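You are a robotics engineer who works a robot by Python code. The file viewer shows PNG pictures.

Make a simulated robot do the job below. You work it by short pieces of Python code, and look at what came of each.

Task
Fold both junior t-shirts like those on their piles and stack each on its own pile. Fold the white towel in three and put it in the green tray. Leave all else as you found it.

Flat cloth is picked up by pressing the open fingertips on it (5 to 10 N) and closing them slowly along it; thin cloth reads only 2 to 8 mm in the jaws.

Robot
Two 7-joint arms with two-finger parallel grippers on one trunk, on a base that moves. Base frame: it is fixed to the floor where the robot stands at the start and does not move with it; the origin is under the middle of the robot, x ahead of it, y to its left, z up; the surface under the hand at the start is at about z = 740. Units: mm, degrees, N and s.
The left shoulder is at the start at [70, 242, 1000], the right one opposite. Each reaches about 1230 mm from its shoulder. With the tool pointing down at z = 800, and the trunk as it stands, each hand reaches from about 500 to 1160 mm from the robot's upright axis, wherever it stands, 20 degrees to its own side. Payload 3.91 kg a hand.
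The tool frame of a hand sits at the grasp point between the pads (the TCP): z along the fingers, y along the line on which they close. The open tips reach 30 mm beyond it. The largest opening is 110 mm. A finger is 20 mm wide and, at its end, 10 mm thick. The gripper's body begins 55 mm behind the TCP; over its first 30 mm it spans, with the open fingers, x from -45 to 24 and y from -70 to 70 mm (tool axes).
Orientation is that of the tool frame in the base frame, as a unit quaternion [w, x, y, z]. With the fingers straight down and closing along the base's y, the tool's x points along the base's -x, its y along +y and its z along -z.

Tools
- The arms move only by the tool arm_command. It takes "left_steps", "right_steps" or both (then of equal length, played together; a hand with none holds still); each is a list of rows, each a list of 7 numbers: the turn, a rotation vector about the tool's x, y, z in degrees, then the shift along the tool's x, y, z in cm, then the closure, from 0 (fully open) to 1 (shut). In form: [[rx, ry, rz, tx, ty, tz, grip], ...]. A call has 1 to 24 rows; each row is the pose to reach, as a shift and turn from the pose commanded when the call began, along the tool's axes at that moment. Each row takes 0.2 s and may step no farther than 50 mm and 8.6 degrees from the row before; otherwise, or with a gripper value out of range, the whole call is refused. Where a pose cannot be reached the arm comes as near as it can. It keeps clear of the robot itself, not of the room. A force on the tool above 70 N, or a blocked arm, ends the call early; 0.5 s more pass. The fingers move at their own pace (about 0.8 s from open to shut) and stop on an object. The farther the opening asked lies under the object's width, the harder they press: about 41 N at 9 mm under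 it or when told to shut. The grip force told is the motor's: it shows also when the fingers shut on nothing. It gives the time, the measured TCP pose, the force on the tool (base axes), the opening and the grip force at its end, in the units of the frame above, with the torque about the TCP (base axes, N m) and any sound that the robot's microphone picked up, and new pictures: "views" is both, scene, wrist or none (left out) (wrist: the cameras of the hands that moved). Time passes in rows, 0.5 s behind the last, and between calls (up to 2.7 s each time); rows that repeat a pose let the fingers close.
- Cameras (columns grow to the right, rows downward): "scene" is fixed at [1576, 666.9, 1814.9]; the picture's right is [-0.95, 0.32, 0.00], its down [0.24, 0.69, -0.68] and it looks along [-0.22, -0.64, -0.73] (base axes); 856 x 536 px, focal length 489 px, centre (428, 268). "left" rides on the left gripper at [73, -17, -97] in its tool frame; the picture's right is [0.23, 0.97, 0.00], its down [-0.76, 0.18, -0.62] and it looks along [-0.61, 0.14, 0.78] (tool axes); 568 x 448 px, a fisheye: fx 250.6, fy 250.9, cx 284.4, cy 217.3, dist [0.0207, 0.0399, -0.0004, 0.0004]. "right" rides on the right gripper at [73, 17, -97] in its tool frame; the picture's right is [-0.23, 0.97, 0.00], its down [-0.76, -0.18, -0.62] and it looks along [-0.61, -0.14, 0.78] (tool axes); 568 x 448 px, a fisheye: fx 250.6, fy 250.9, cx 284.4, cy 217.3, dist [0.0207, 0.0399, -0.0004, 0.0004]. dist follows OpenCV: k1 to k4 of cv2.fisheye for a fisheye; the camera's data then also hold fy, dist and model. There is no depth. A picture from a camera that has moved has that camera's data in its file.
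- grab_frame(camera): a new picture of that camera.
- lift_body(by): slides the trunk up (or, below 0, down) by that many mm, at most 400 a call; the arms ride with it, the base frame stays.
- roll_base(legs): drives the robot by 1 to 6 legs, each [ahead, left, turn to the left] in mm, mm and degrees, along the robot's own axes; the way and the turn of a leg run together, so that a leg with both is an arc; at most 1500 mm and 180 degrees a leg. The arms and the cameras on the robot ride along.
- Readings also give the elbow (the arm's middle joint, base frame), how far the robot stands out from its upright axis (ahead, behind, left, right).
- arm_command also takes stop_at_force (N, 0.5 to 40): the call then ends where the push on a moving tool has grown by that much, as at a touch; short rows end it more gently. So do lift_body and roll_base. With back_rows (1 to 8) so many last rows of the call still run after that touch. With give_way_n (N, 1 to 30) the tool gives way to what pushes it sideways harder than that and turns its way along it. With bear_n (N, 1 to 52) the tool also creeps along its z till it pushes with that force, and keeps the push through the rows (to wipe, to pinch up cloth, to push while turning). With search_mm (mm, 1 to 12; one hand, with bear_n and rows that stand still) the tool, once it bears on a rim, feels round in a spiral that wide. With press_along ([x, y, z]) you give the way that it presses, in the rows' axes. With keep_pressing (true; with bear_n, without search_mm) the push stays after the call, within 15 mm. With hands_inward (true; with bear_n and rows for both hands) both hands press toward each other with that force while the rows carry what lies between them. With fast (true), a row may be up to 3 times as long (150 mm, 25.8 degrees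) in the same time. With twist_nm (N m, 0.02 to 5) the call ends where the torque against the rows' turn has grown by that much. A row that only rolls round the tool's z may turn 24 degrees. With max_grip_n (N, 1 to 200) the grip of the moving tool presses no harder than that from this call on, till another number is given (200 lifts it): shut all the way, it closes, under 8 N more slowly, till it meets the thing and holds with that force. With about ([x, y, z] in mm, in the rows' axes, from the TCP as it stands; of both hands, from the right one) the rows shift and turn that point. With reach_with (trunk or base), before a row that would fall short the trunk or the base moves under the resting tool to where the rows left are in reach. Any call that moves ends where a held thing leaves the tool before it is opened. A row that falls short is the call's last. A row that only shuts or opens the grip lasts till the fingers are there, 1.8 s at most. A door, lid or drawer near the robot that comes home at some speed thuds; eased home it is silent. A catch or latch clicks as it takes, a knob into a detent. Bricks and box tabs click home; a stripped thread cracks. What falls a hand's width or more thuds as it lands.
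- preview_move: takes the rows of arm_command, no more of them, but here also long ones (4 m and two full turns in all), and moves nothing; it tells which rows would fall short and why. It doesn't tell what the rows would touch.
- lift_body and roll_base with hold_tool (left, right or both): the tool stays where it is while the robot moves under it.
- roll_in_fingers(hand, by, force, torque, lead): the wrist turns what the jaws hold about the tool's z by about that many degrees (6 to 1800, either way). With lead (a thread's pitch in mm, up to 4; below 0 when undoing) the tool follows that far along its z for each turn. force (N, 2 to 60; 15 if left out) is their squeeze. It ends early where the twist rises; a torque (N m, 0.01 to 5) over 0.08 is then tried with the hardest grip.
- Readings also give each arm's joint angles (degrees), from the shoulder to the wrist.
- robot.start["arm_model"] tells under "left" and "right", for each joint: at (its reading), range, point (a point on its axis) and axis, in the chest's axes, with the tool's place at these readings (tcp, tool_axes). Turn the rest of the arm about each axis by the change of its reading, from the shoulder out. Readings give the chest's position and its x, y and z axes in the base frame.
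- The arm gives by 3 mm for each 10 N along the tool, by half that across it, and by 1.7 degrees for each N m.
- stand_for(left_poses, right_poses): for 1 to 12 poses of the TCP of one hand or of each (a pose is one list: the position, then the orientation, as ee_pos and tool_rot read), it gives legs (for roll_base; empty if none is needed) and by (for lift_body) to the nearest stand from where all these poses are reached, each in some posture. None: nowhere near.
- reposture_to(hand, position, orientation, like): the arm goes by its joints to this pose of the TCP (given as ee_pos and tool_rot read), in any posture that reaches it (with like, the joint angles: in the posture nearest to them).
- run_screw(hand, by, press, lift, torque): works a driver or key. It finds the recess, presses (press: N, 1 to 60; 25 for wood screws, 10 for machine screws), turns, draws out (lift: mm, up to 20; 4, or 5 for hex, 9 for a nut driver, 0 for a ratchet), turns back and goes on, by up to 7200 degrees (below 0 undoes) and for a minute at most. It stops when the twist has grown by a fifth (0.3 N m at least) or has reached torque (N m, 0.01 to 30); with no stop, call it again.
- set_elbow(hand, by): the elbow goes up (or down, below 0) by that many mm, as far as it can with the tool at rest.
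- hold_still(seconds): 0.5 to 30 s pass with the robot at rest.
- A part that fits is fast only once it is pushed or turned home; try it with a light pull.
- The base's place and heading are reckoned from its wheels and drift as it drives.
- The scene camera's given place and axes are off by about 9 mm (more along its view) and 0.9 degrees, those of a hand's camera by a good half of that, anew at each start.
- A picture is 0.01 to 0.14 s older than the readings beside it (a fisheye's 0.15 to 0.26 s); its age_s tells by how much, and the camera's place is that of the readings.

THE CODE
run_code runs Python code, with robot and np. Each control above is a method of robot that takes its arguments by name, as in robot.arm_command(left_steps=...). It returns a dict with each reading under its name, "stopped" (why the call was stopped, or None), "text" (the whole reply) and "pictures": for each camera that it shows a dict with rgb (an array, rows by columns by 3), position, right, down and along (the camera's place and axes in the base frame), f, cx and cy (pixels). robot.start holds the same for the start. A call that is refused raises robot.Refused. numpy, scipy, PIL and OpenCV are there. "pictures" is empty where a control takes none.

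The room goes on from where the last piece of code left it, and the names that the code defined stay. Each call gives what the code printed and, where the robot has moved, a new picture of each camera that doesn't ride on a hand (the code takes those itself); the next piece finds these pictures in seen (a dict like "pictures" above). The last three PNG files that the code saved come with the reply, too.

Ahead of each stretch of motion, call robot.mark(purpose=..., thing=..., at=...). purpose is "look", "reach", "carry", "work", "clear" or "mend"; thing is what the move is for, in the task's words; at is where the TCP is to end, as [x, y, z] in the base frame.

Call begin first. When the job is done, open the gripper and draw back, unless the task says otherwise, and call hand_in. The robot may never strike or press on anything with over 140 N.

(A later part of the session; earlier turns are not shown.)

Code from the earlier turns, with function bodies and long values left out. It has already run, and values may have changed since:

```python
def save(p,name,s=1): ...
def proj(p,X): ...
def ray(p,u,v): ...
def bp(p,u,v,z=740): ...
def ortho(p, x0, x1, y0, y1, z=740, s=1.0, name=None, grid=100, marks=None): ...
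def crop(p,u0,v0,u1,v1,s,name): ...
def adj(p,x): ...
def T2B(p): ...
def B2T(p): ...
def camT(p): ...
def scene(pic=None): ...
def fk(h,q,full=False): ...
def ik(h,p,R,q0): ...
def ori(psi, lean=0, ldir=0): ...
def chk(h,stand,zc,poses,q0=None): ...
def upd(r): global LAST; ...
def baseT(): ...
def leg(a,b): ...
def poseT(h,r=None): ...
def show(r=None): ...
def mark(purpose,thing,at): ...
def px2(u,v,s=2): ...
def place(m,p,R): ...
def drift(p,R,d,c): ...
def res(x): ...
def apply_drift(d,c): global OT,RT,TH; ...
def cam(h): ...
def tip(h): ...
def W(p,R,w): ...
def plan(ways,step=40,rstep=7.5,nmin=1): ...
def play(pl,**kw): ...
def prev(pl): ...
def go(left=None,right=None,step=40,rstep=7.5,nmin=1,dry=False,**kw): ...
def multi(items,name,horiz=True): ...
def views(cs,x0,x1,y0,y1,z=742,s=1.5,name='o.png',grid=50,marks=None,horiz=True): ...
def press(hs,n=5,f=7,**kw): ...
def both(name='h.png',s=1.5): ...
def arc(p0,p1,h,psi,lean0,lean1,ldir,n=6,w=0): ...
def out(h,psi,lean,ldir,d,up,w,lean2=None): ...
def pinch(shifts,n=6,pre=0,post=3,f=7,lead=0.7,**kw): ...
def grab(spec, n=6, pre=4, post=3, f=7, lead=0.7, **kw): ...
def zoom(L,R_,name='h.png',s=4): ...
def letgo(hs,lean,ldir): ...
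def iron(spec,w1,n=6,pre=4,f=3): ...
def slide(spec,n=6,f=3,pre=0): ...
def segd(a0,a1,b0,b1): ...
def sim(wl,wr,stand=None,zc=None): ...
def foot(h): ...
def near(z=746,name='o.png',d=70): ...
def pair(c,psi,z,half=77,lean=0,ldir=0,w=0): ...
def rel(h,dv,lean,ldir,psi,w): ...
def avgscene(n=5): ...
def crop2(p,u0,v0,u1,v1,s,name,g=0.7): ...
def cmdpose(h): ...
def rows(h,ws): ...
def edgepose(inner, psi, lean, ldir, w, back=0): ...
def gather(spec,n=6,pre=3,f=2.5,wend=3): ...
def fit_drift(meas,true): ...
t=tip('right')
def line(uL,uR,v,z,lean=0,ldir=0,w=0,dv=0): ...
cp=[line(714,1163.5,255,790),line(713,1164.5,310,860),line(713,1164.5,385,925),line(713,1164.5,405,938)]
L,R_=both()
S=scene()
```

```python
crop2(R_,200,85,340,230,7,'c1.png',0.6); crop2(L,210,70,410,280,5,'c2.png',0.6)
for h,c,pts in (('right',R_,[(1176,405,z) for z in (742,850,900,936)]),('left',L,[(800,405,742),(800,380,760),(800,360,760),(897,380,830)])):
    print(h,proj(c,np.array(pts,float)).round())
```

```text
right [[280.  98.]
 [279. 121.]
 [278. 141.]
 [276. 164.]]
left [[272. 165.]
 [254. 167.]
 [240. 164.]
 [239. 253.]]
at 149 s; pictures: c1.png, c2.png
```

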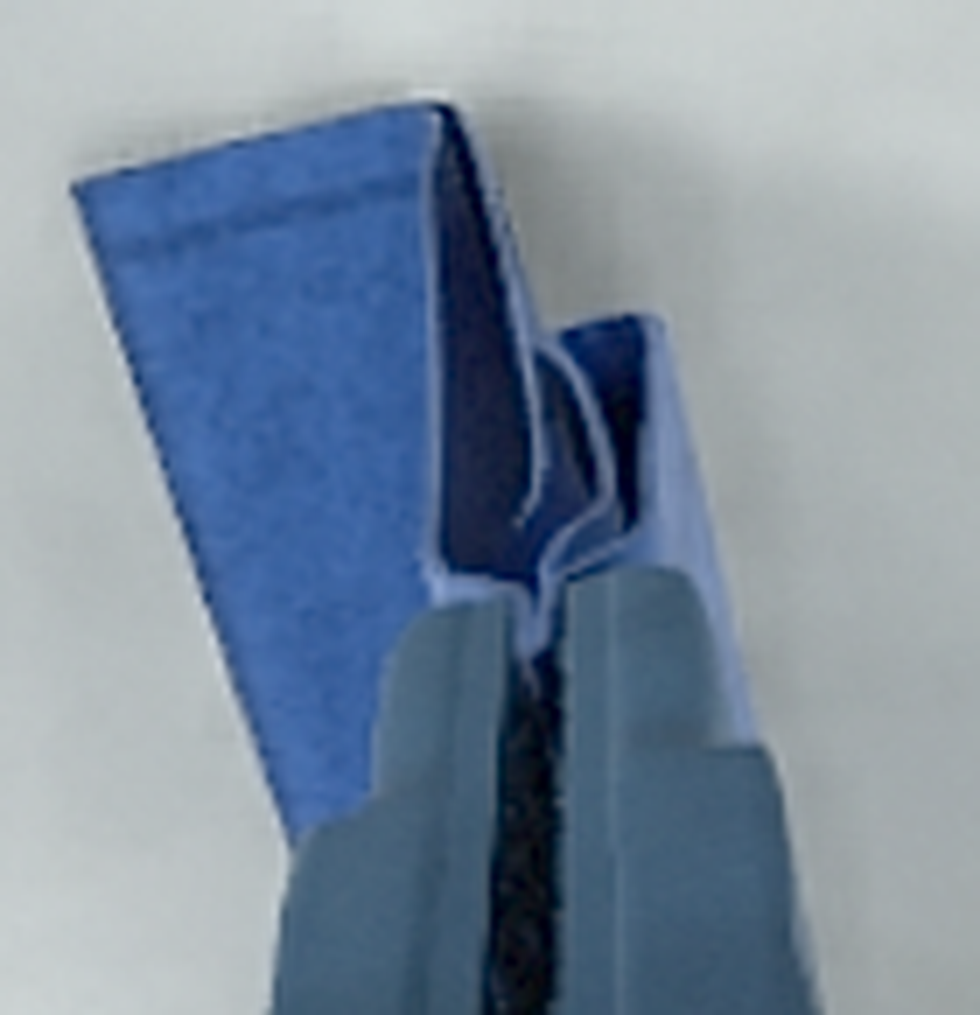

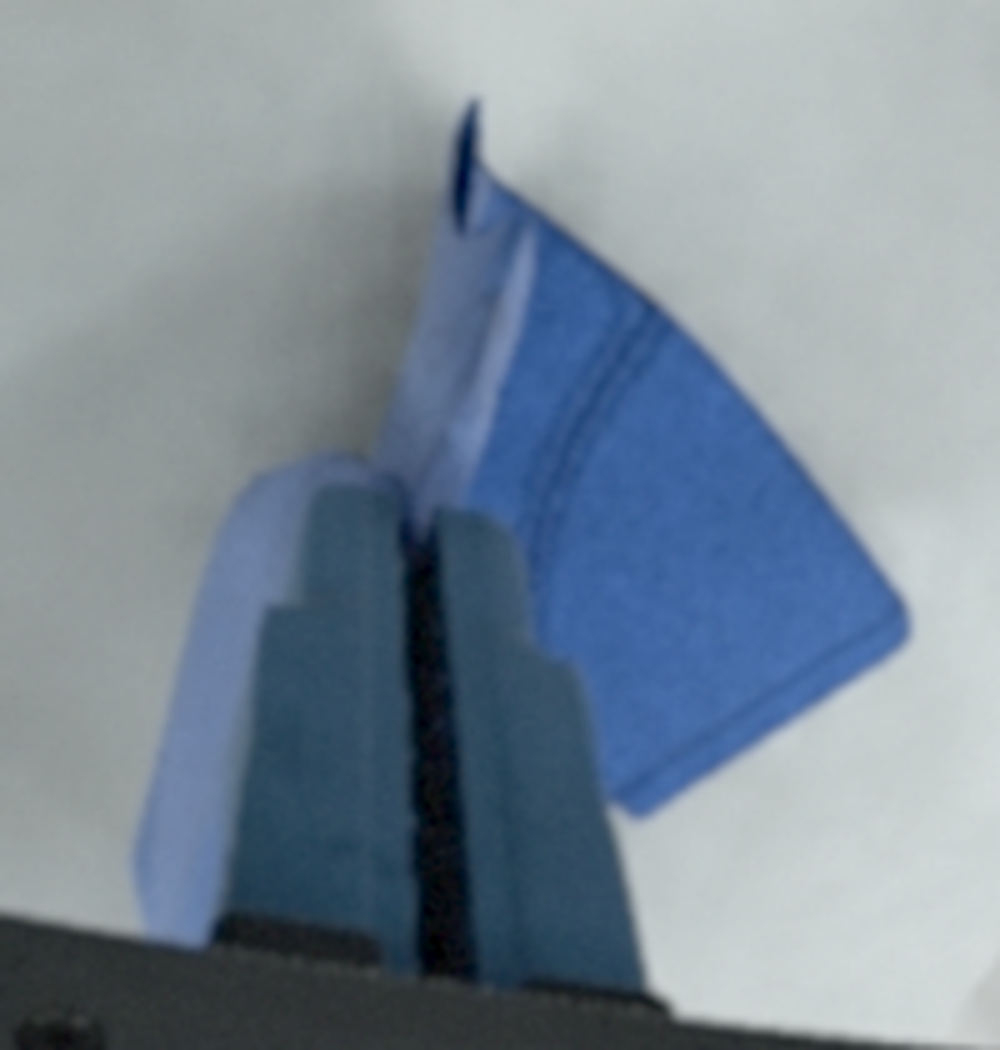

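```python
cp=[line(713,1164.5,385,916,2,-90),line(713,1164.5,340,897,9,-90),line(713,1164.5,290,862,19,-90),line(713,1164.5,240,818,30,-90),line(713,1164.5,200,778,40,-90),line(713,1164.5,180,758,45,-90)]
go([a for a,b in cp],[b for a,b in cp],step=22,dry=True)
mark('work','blue junior t-shirt',(1164,159,779))
r=go([a for a,b in cp],[b for a,b in cp],step=22); show()
L,R_=both(); S=avgscene(3); views([S],620,1240,30,650,s=1.5,z=745)
```

```text
15 rows; every row is in reach
t 153.2 stopped None base [ 915.1 -467.5   90.3] chest z 998.3
  left [714.2 159.  779.6] z [-0.    0.7  -0.71] fwd [ 1.  0. -0.] F [0.1, 0.5, -0.4] w 3.1 gf 41.0 q [ 105.   55. -118.  140.   36.  -74.    8.] el [ 245.  -71. 1068.]
  right [1164.8  159.3  778.9] z [-0.    0.71 -0.71] fwd [-1. -0.  0.] F [-0.4, -0.3, 0.4] w 3.1 gf 35.1 q [  95.   66. -108.  141.   34.  -73.   -2.] el [1633. -132. 1011.]
at 153 s; pictures: scene, h.png, o.png
```

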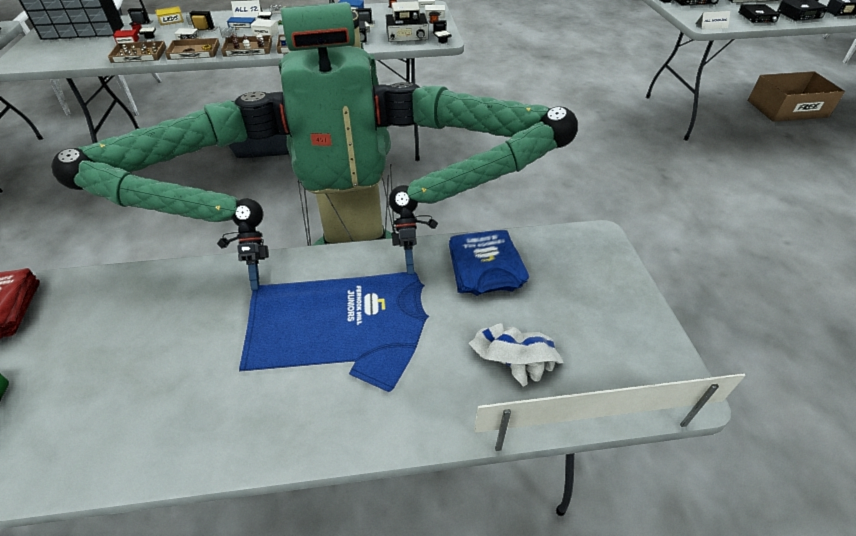

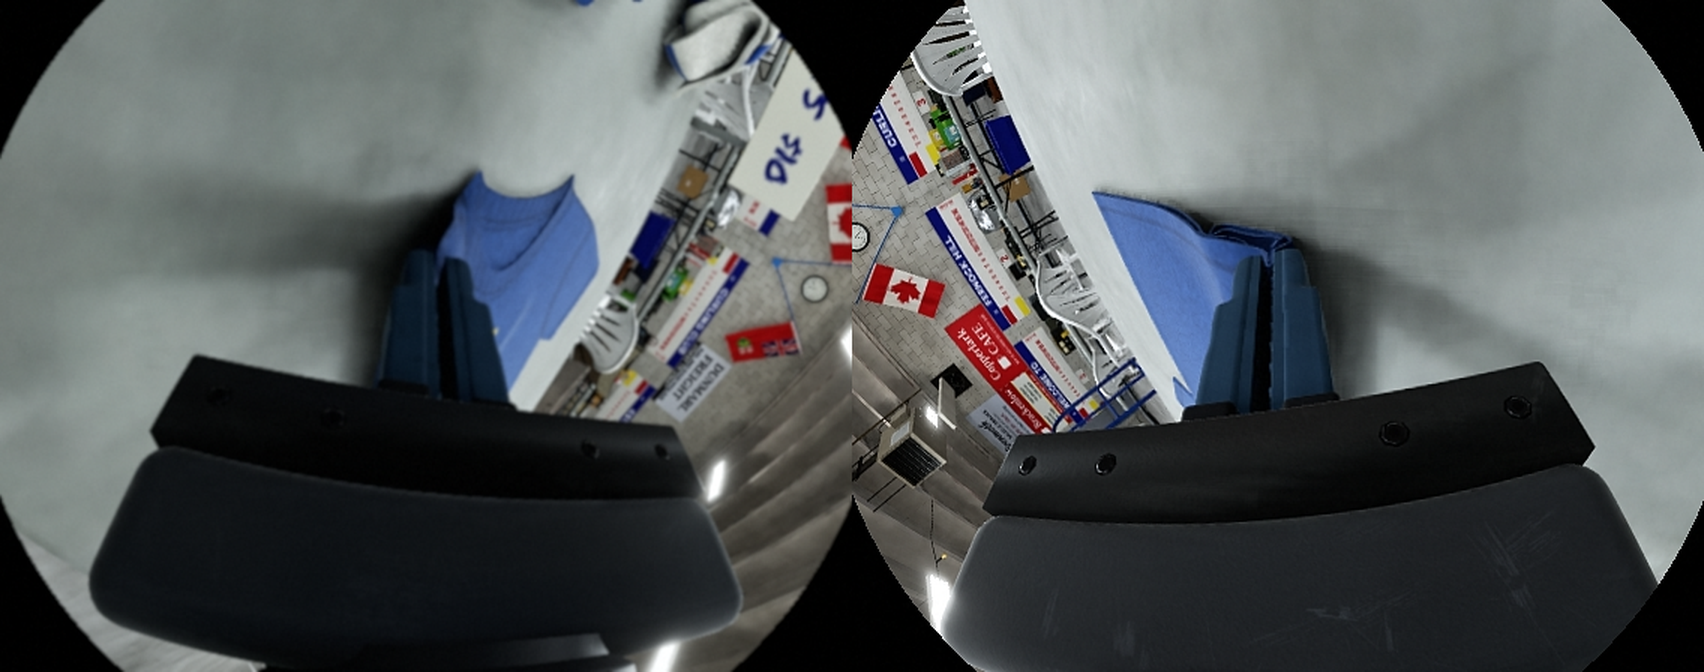

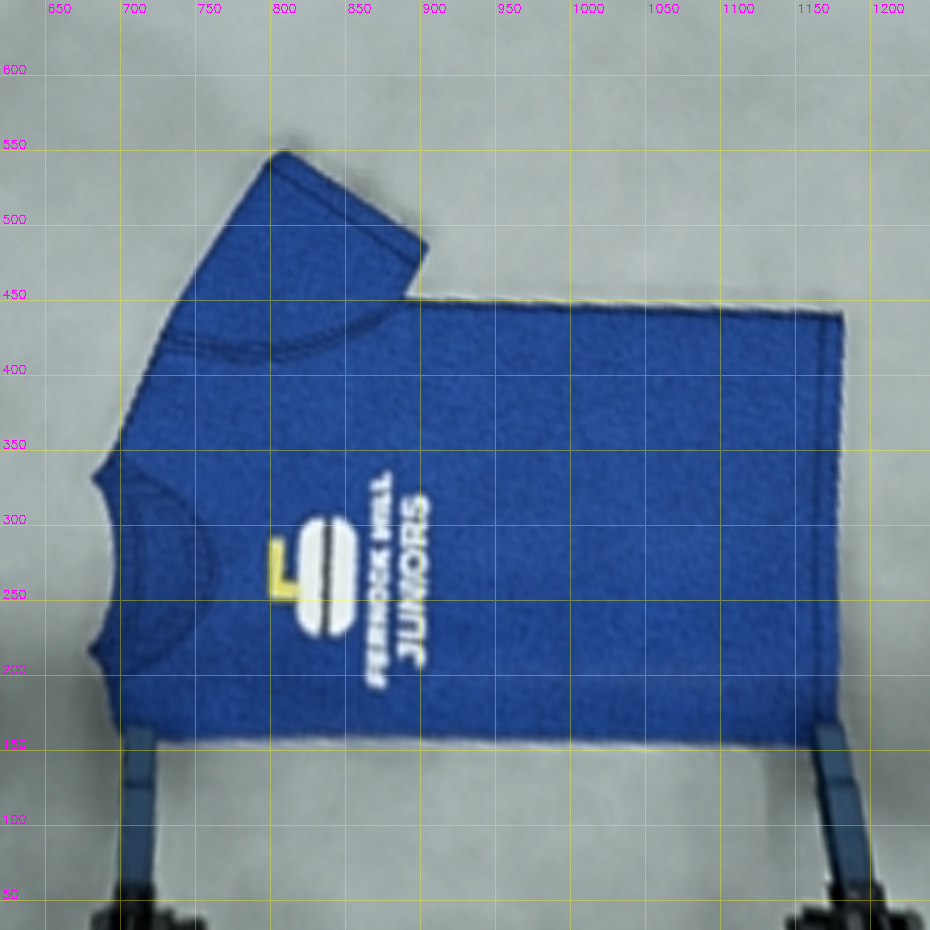

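```python
seq=[((0,0,1),45,10),((0,-2,5),45,17),((0,-10,12),44,22),((0,-20,26),40,27),((0,-20,50),33,32),((0,0,72),25,36),((0,35,82),17,40),((0,75,82),10,40),((0,115,72),4,40)]
pl={h:[rel(h,d,l,-90,ps,w) for d,l,w in seq] for h,ps in (('left',0),('right',180))}
mark('clear','blue junior t-shirt',(1164,295,860))
r=play(pl)
S=avgscene(3); views([S],620,1240,30,650,s=1.5,z=747); L,R_=both()
```

```text
at 156 s; pictures: scene, o.png, h.png
```

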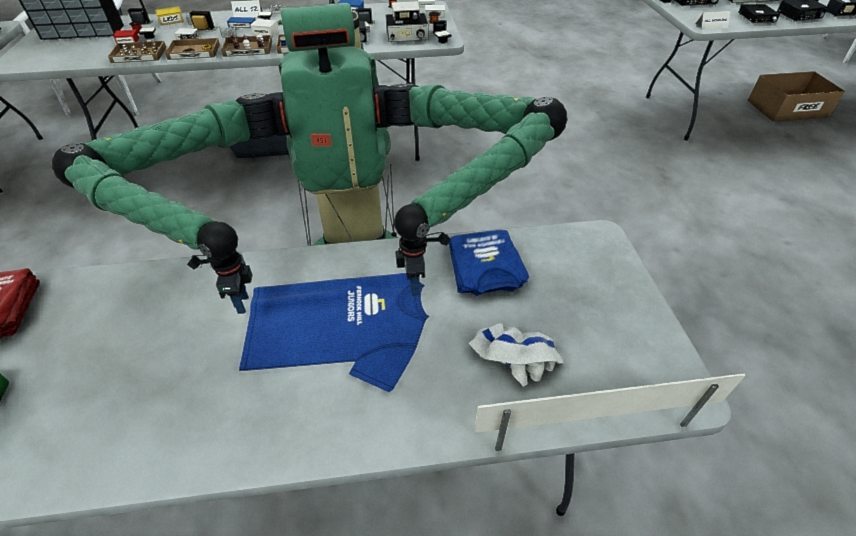

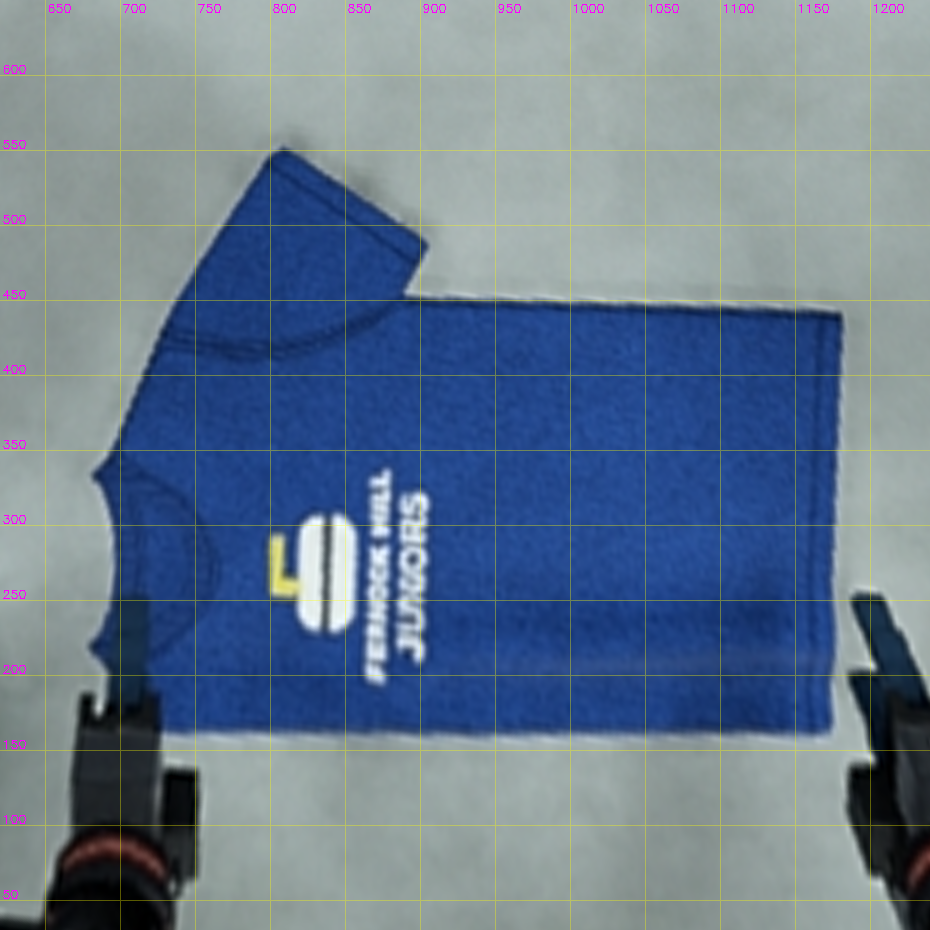

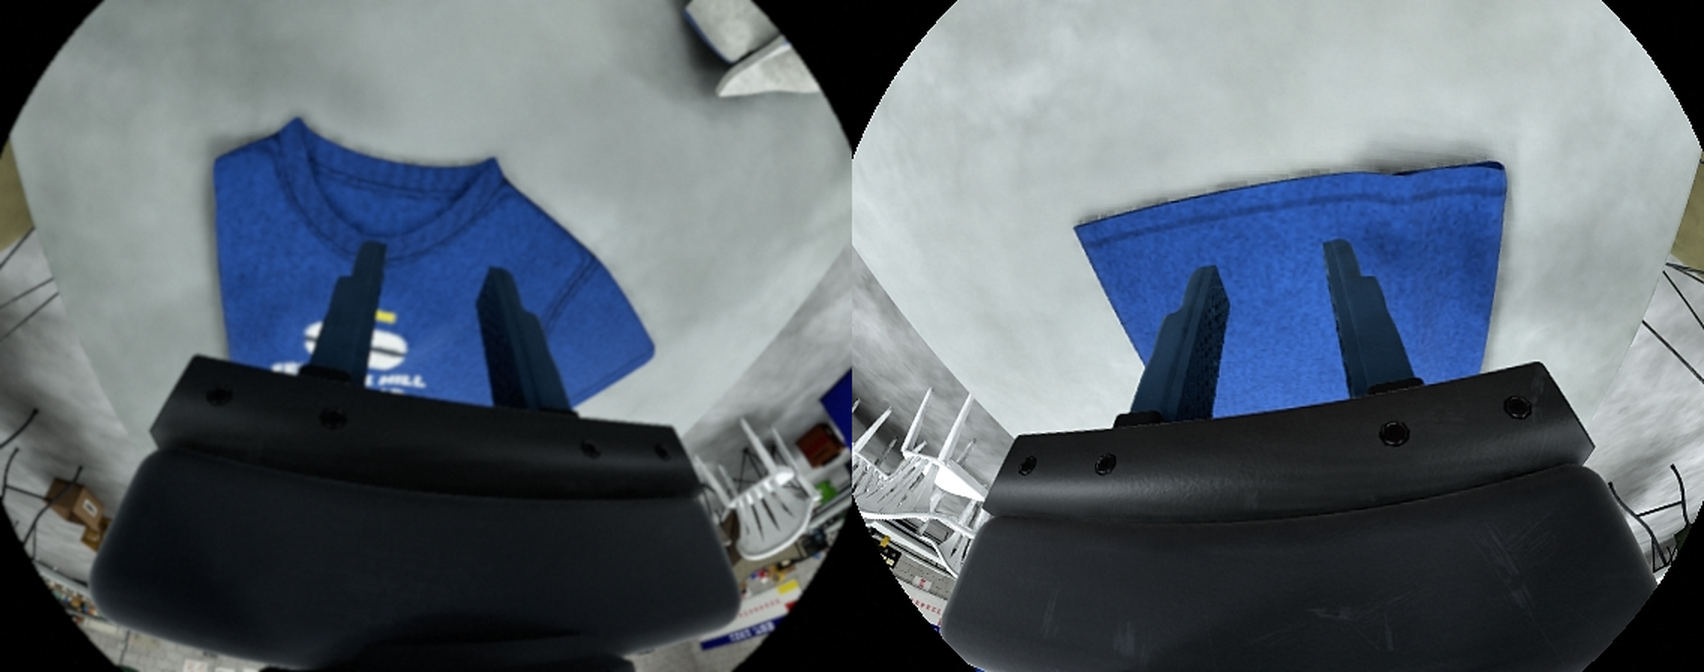

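```python
multi([((L,640,860,140,480),dict(z=746,s=2.6,grid=20)),((R_,1040,1220,140,480),dict(z=746,s=2.6,grid=20))],'o.png')
```

```text
at 156 s; pictures: o.png
```

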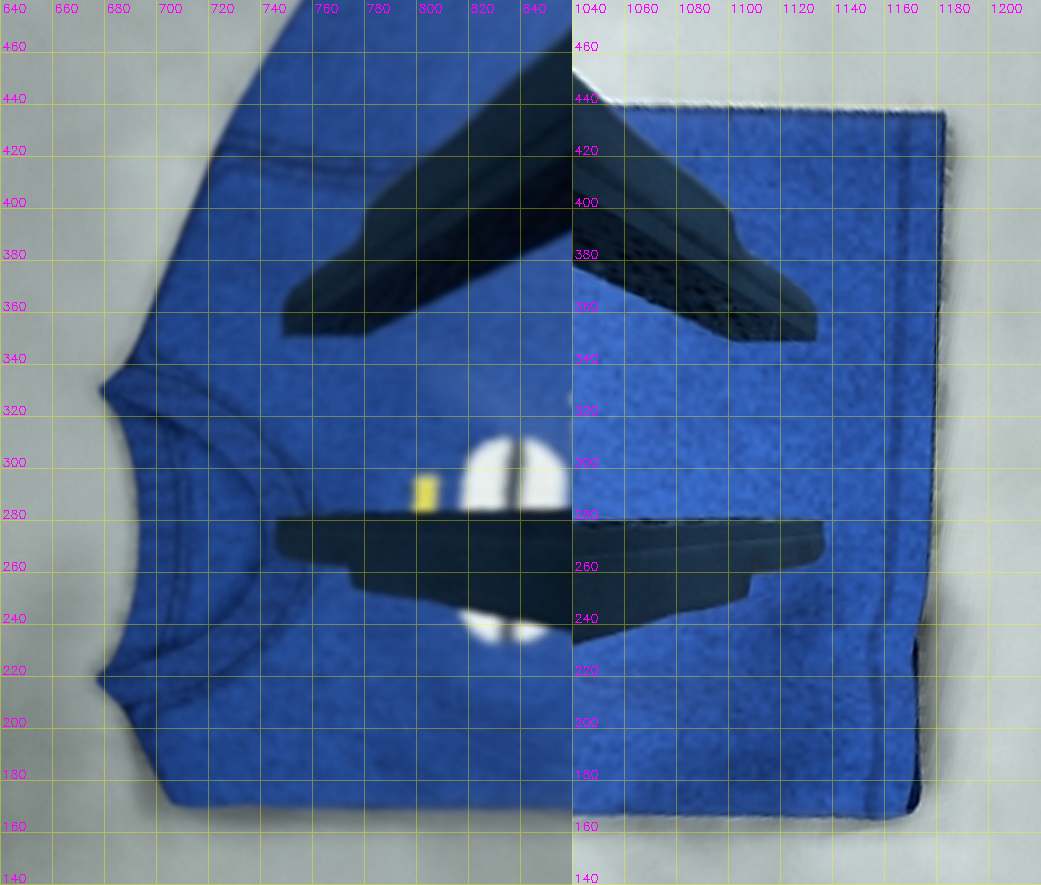

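```python
mark('reach','blue junior t-shirt',(1168,357,778))
r=go(left=[W((719,360,790),ori(-1),38),W((721,372,748),ori(-1),38)],right=[W((1167,349,790),ori(179),42),W((1168,357,748),ori(179),42)],step=30); show()
mark('work','blue junior t-shirt',(1168,357,772))
r=grab({'left':((0,1),(0,-2)),'right':((0,1),(0,-2))},n=7,pre=3,post=1,f=8); show(); print(tip('left'),tip('right'))
L,R_=cam('left'),cam('right'); zoom(L,R_); S=scene(); views([S],620,1240,100,650,s=1.5,z=747)
```

```text
t 158.2 stopped None base [ 915.1 -467.6   90.3] chest z 997.4
  left [721.  370.5 780.4] z [-0.  0. -1.] fwd [ 1.   -0.02 -0.  ] F [-0.3, 0.2, -0.1] w 37.4 gf 0.0 q [ 104.   38. -112.   95.   99.  -76.  -38.] el [ 357.   34. 1093.]
  right [1168.   355.8  779.8] z [ 0.  0. -1.] fwd [-1.    0.02 -0.  ] F [-0.2, 0.1, 0.5] w 39.9 gf 0.1 q [  99.   48. -105.   99.   94.  -81.  -38.] el [1526.    4. 1052.]
t 168.4 stopped None base [ 915.1 -467.6   90.3] chest z 997.5
  left [720.9 369.8 772. ] z [-0.    0.01 -1.  ] fwd [ 1.   -0.02 -0.  ] F [0.9, -0.7, 8.4] w 3.1 gf 25.9 q [ 103.   38. -112.   95.   98.  -76.  -38.] el [ 357.   35. 1085.]
  right [1168.1  355.3  772.5] z [ 0.  0. -1.] fwd [-1.    0.02 -0.  ] F [-0.8, 0.6, 9.0] w 3.5 gf 41.0 q [  98.   48. -104.   98.   94.  -81.  -38.] el [1526.    5. 1045.]
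[720.90049782 369.96280886 742.00053975] [1168.18443104  355.42279051  742.50029994]
at 168 s; pictures: scene, h.png, o.png
```

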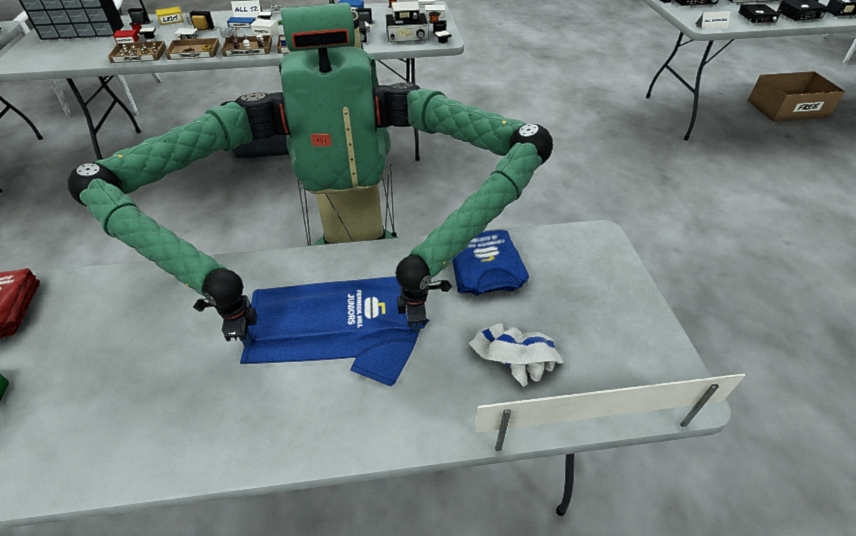

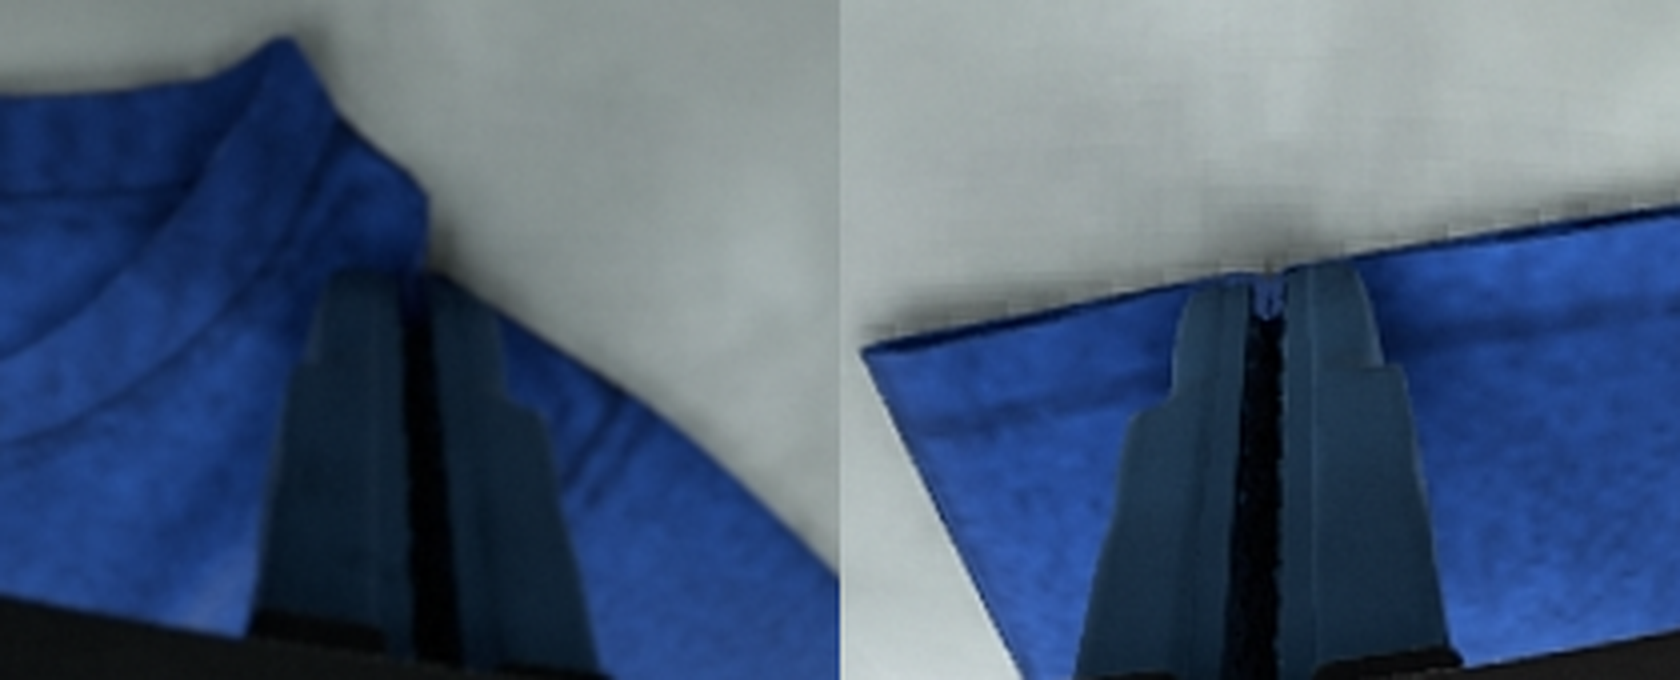

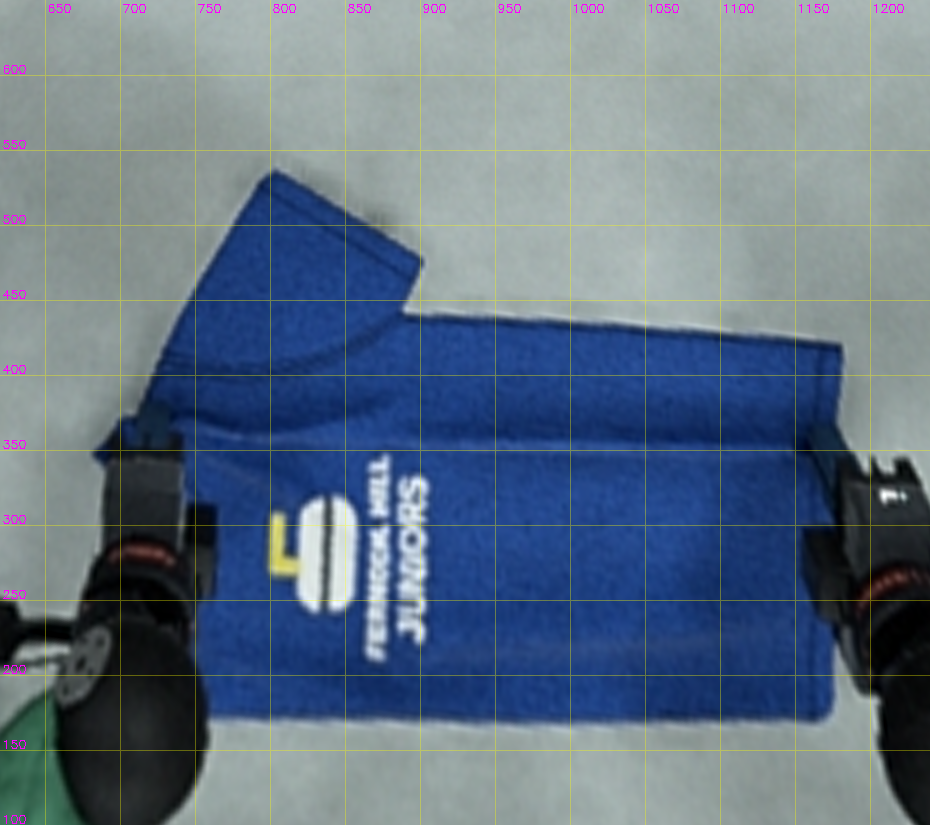

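```python
def line2(v,z,lean=0,dv=-14,dz=0,w=0): return W((719.3,v,z),ori(-1,lean,90),w),W((1170,v+dv,z+dz),ori(179,lean,90),w)
cp=[line2(362,785,0,-14,-2),line2(330,838,0,-14,-5),line2(275,888,0,-12,-8),line2(215,917,0,-8,-10)]
mark('work','blue junior t-shirt',(1170,207,937))
r=go([a for a,b in cp],[b for a,b in cp],step=24); show()
L,R_=both(); S=avgscene(3); crop2(S,200,190,480,400,5,'c1.png',0.7)
```

```text
t 171.8 stopped None base [ 915.1 -467.6   90.3] chest z 997.7
  left [719.5 213.7 947.4] z [-0. -0. -1.] fwd [ 1.   -0.02 -0.  ] F [0.4, 0.0, -0.5] w 3.1 gf 25.7 q [ 117.   48. -107.  115.  108.  -86.  -28.] el [ 290.  -52. 1166.]
  right [1169.6  206.   938. ] z [ 0. -0. -1.] fwd [-1.    0.02 -0.  ] F [-0.3, 0.1, 0.0] w 3.1 gf 40.9 q [110.  57. -99. 118. 103. -92. -28.] el [1586.  -77. 1106.]
at 173 s; pictures: scene, h.png, c1.png
```

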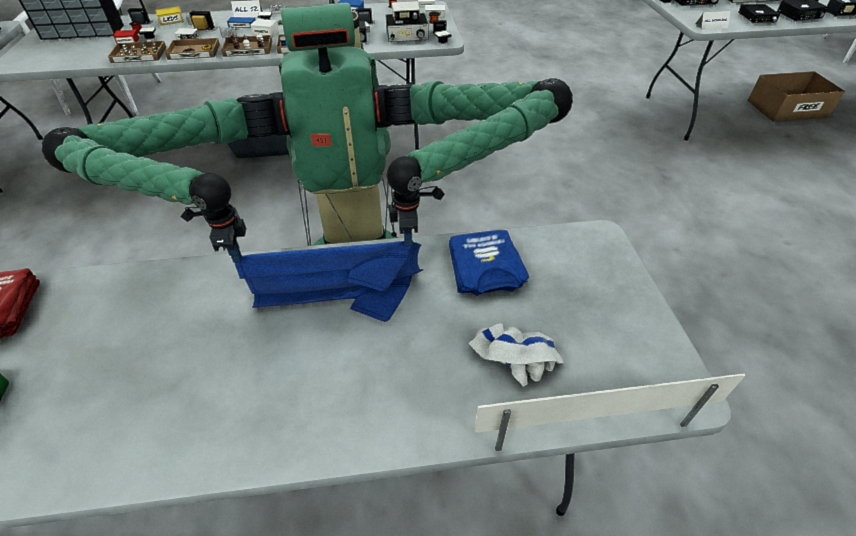

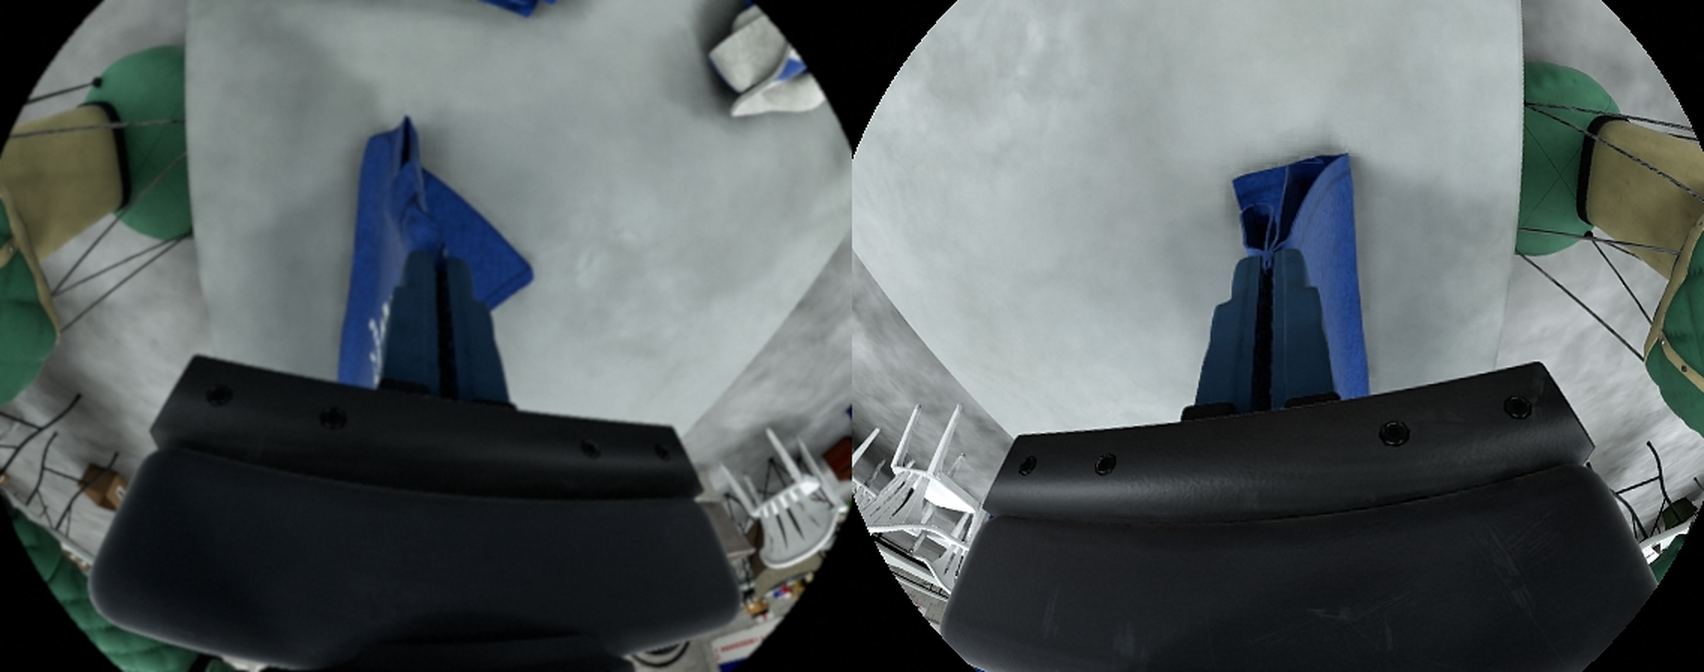

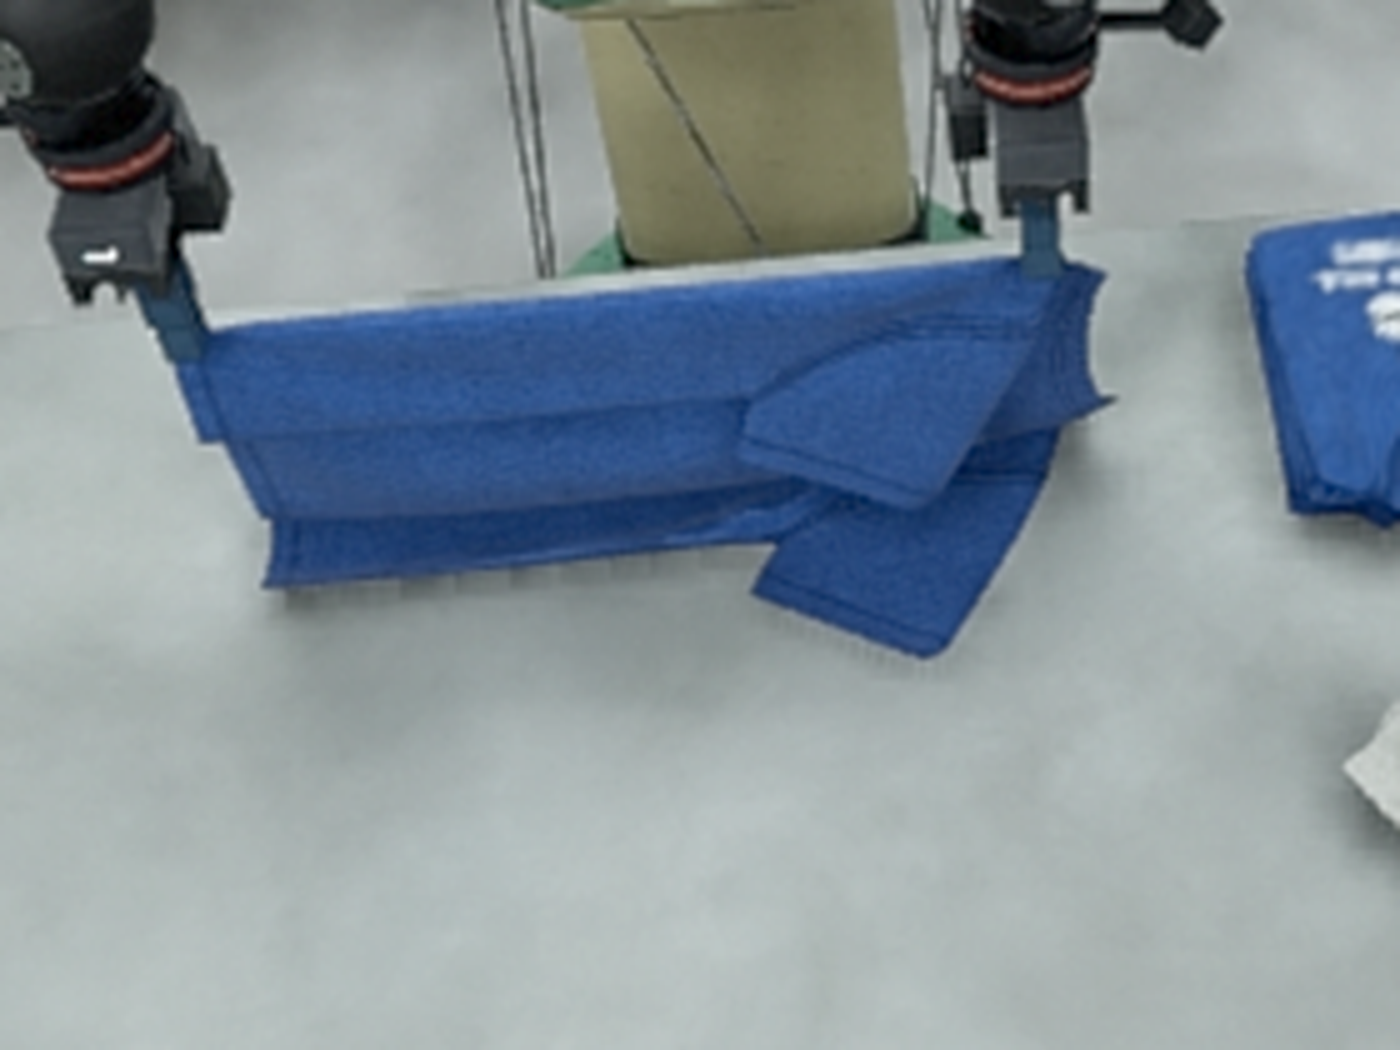

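```python
print([bp(S,385,291,z).round() for z in (748,760,775)], bp(S,386,321,744).round())
cp=[line2(245,903,5,-9,-9),line2(290,866,16,-11,-7),line2(333,814,29,-13,-4),line2(360,776,39,-14,-1),line2(372,759,44,-14,0)]
go([a for a,b in cp],[b for a,b in cp],step=20,dry=True)
mark('work','blue junior t-shirt',(1170,379,781))
r=go([a for a,b in cp],[b for a,b in cp],step=20); show()
L,R_=both(); S=avgscene(3); views([S],620,1240,100,500,s=1.5,z=750)
```

```text
[array([794., 227., 748.]), array([794., 238., 760.]), array([794., 251., 775.])] [799. 333. 744.]
13 rows; every row is in reach
t 176.0 stopped None base [ 915.1 -467.6   90.3] chest z 998.4
  left [719.3 393.7 779.9] z [ 0.   -0.69 -0.72] fwd [ 1.   -0.01  0.01] F [0.4, 0.0, -0.5] w 3.1 gf 25.8 q [  97.   26. -111.   66.  129. -111.  -53.] el [ 460.   99. 1044.]
  right [1169.5  378.4  780.3] z [-0.   -0.69 -0.72] fwd [-1.    0.02 -0.01] F [-0.9, 0.5, 0.4] w 3.1 gf 41.1 q [  99.   33. -114.   71.  128. -110.  -53.] el [1419.   82. 1055.]
at 177 s; pictures: scene, h.png, o.png
```

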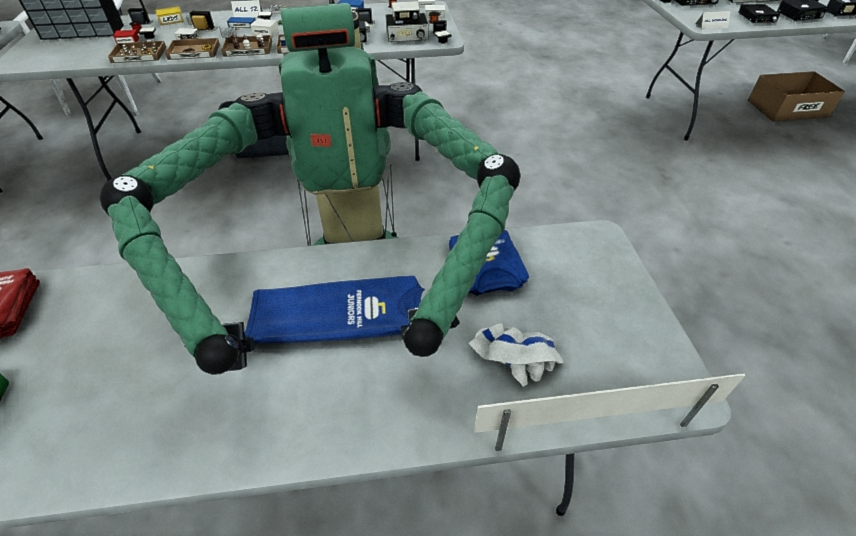

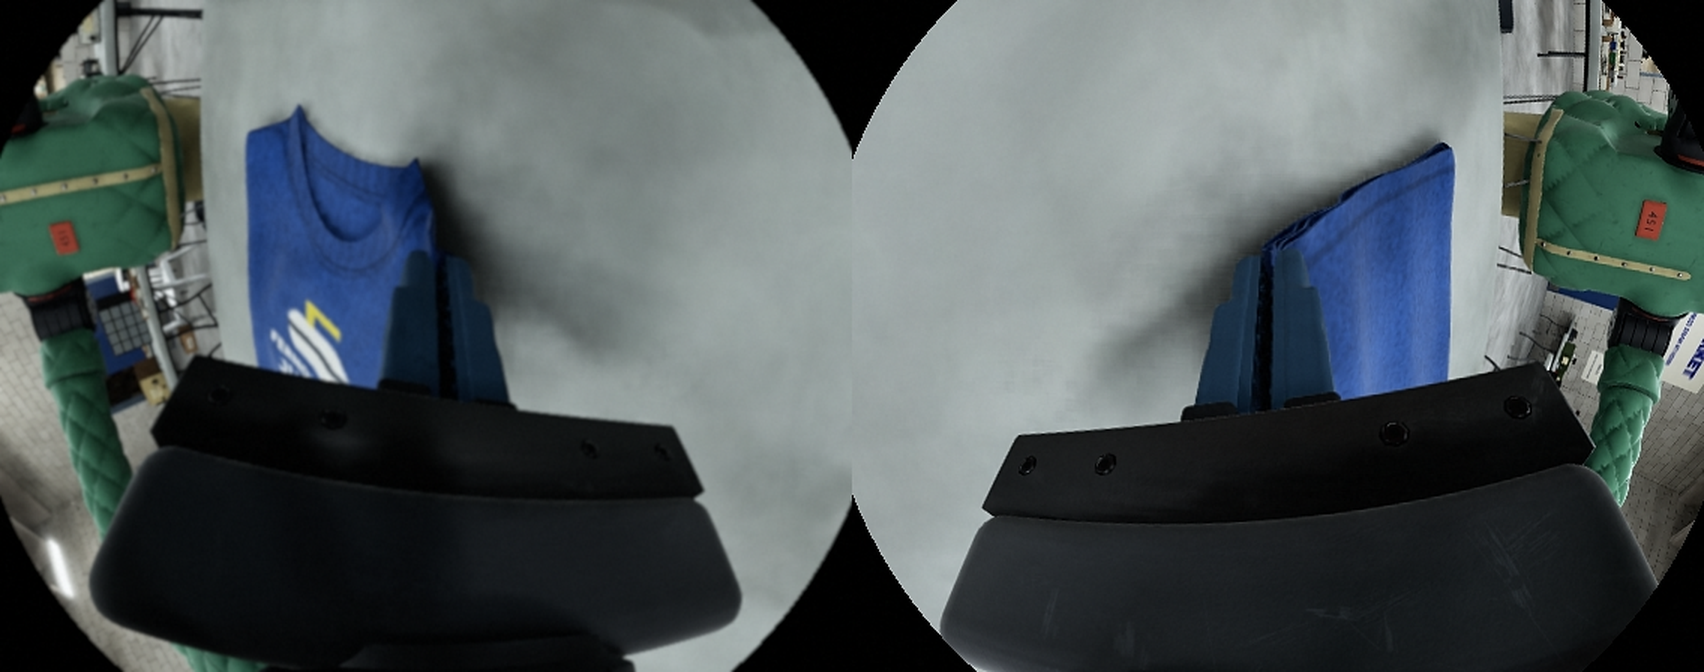

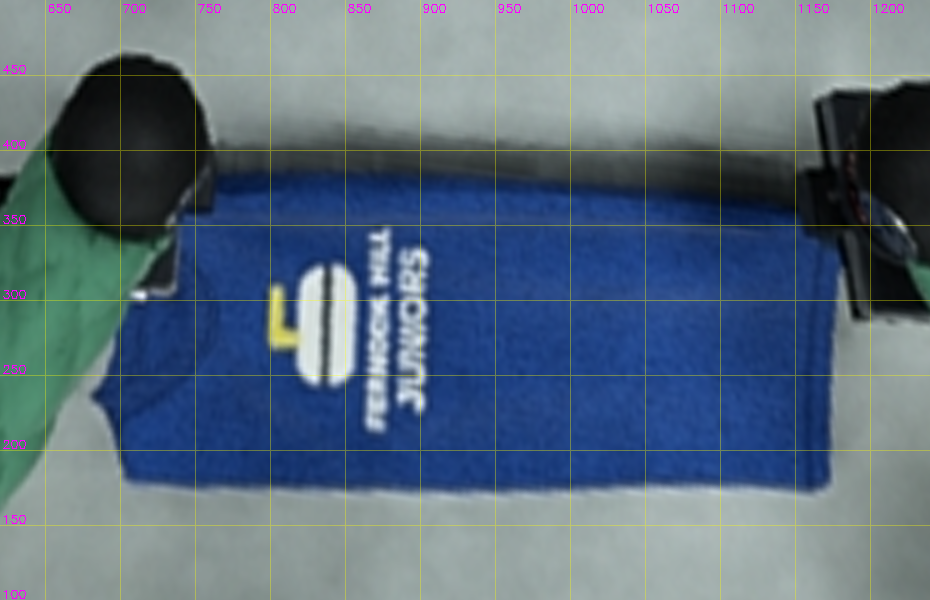

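```python
seq=[((0,0,1),44,10),((0,2,5),44,17),((0,10,12),43,22),((0,20,26),39,27),((0,22,50),32,32),((0,12,75),24,36)]
pl={h:[rel(h,d,l,90,ps,w) for d,l,w in seq] for h,ps in (('left',-1),('right',179))}
wl=[W((770,310,855),ori(30,10,90),40),W((860,225,850),ori(65,2,90),42),W((928,194,815),ori(89),42)]
wr=[W((1120,370,855),ori(210,10,90),40),W((1020,375,850),ori(245,2,90),42),W((937,368,815),ori(269),42)]
sim(wl,wr)
mark('clear','blue junior t-shirt',(1170,382,862))
r=play(pl)
mark('reach','blue junior t-shirt',(937,368,845))
r=go(wl,wr,rstep=8.3); show()
L,R_=both(); S=avgscene(3); views([S,L,R_],650,1210,120,440,s=1.6,z=752,horiz=False)
```

```text
l [770. 310. 855.] e0 q[ 110   35 -111   95  114  -86   -6] elz1147 r [1120.  370.  855.] e0 q[ 105   38 -106   86  110  -91  -74] elz1112 gap 355
 l [860. 225. 850.] e0 q[ 115   32 -114  109  110  -75   45] elz1194 r [1020.  375.  850.] e0 q[ 104   32 -103   89  104  -86 -100] elz1108 gap 219
 l [928. 194. 815.] e0 q[ 115   24 -116  112  108  -69   77] elz1207 r [937. 368. 815.] e0 q[ 101   26 -102   89  100  -83 -117] elz1090 gap 152
t 182.8 stopped None base [ 915.1 -467.6   90.3] chest z 997.9
  left [929.  199.2 841. ] z [-0. -0. -1.] fwd [ 0.01  1.   -0.  ] F [-0.2, 0.2, -0.4] w 42.3 gf 0.2 q [ 120.   22. -119.  112.  110.  -65.   77.] el [ 488.   55. 1235.]
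  right [937.9 371.1 841.6] z [ 0. -0. -1.] fwd [-0.02 -1.    0.  ] F [-0.1, 0.1, 0.1] w 42.3 gf 0.1 q [ 102.   27. -102.   91.  100.  -83. -116.] el [1363.  102. 1095.]
at 183 s; pictures: scene, h.png, o.png
```

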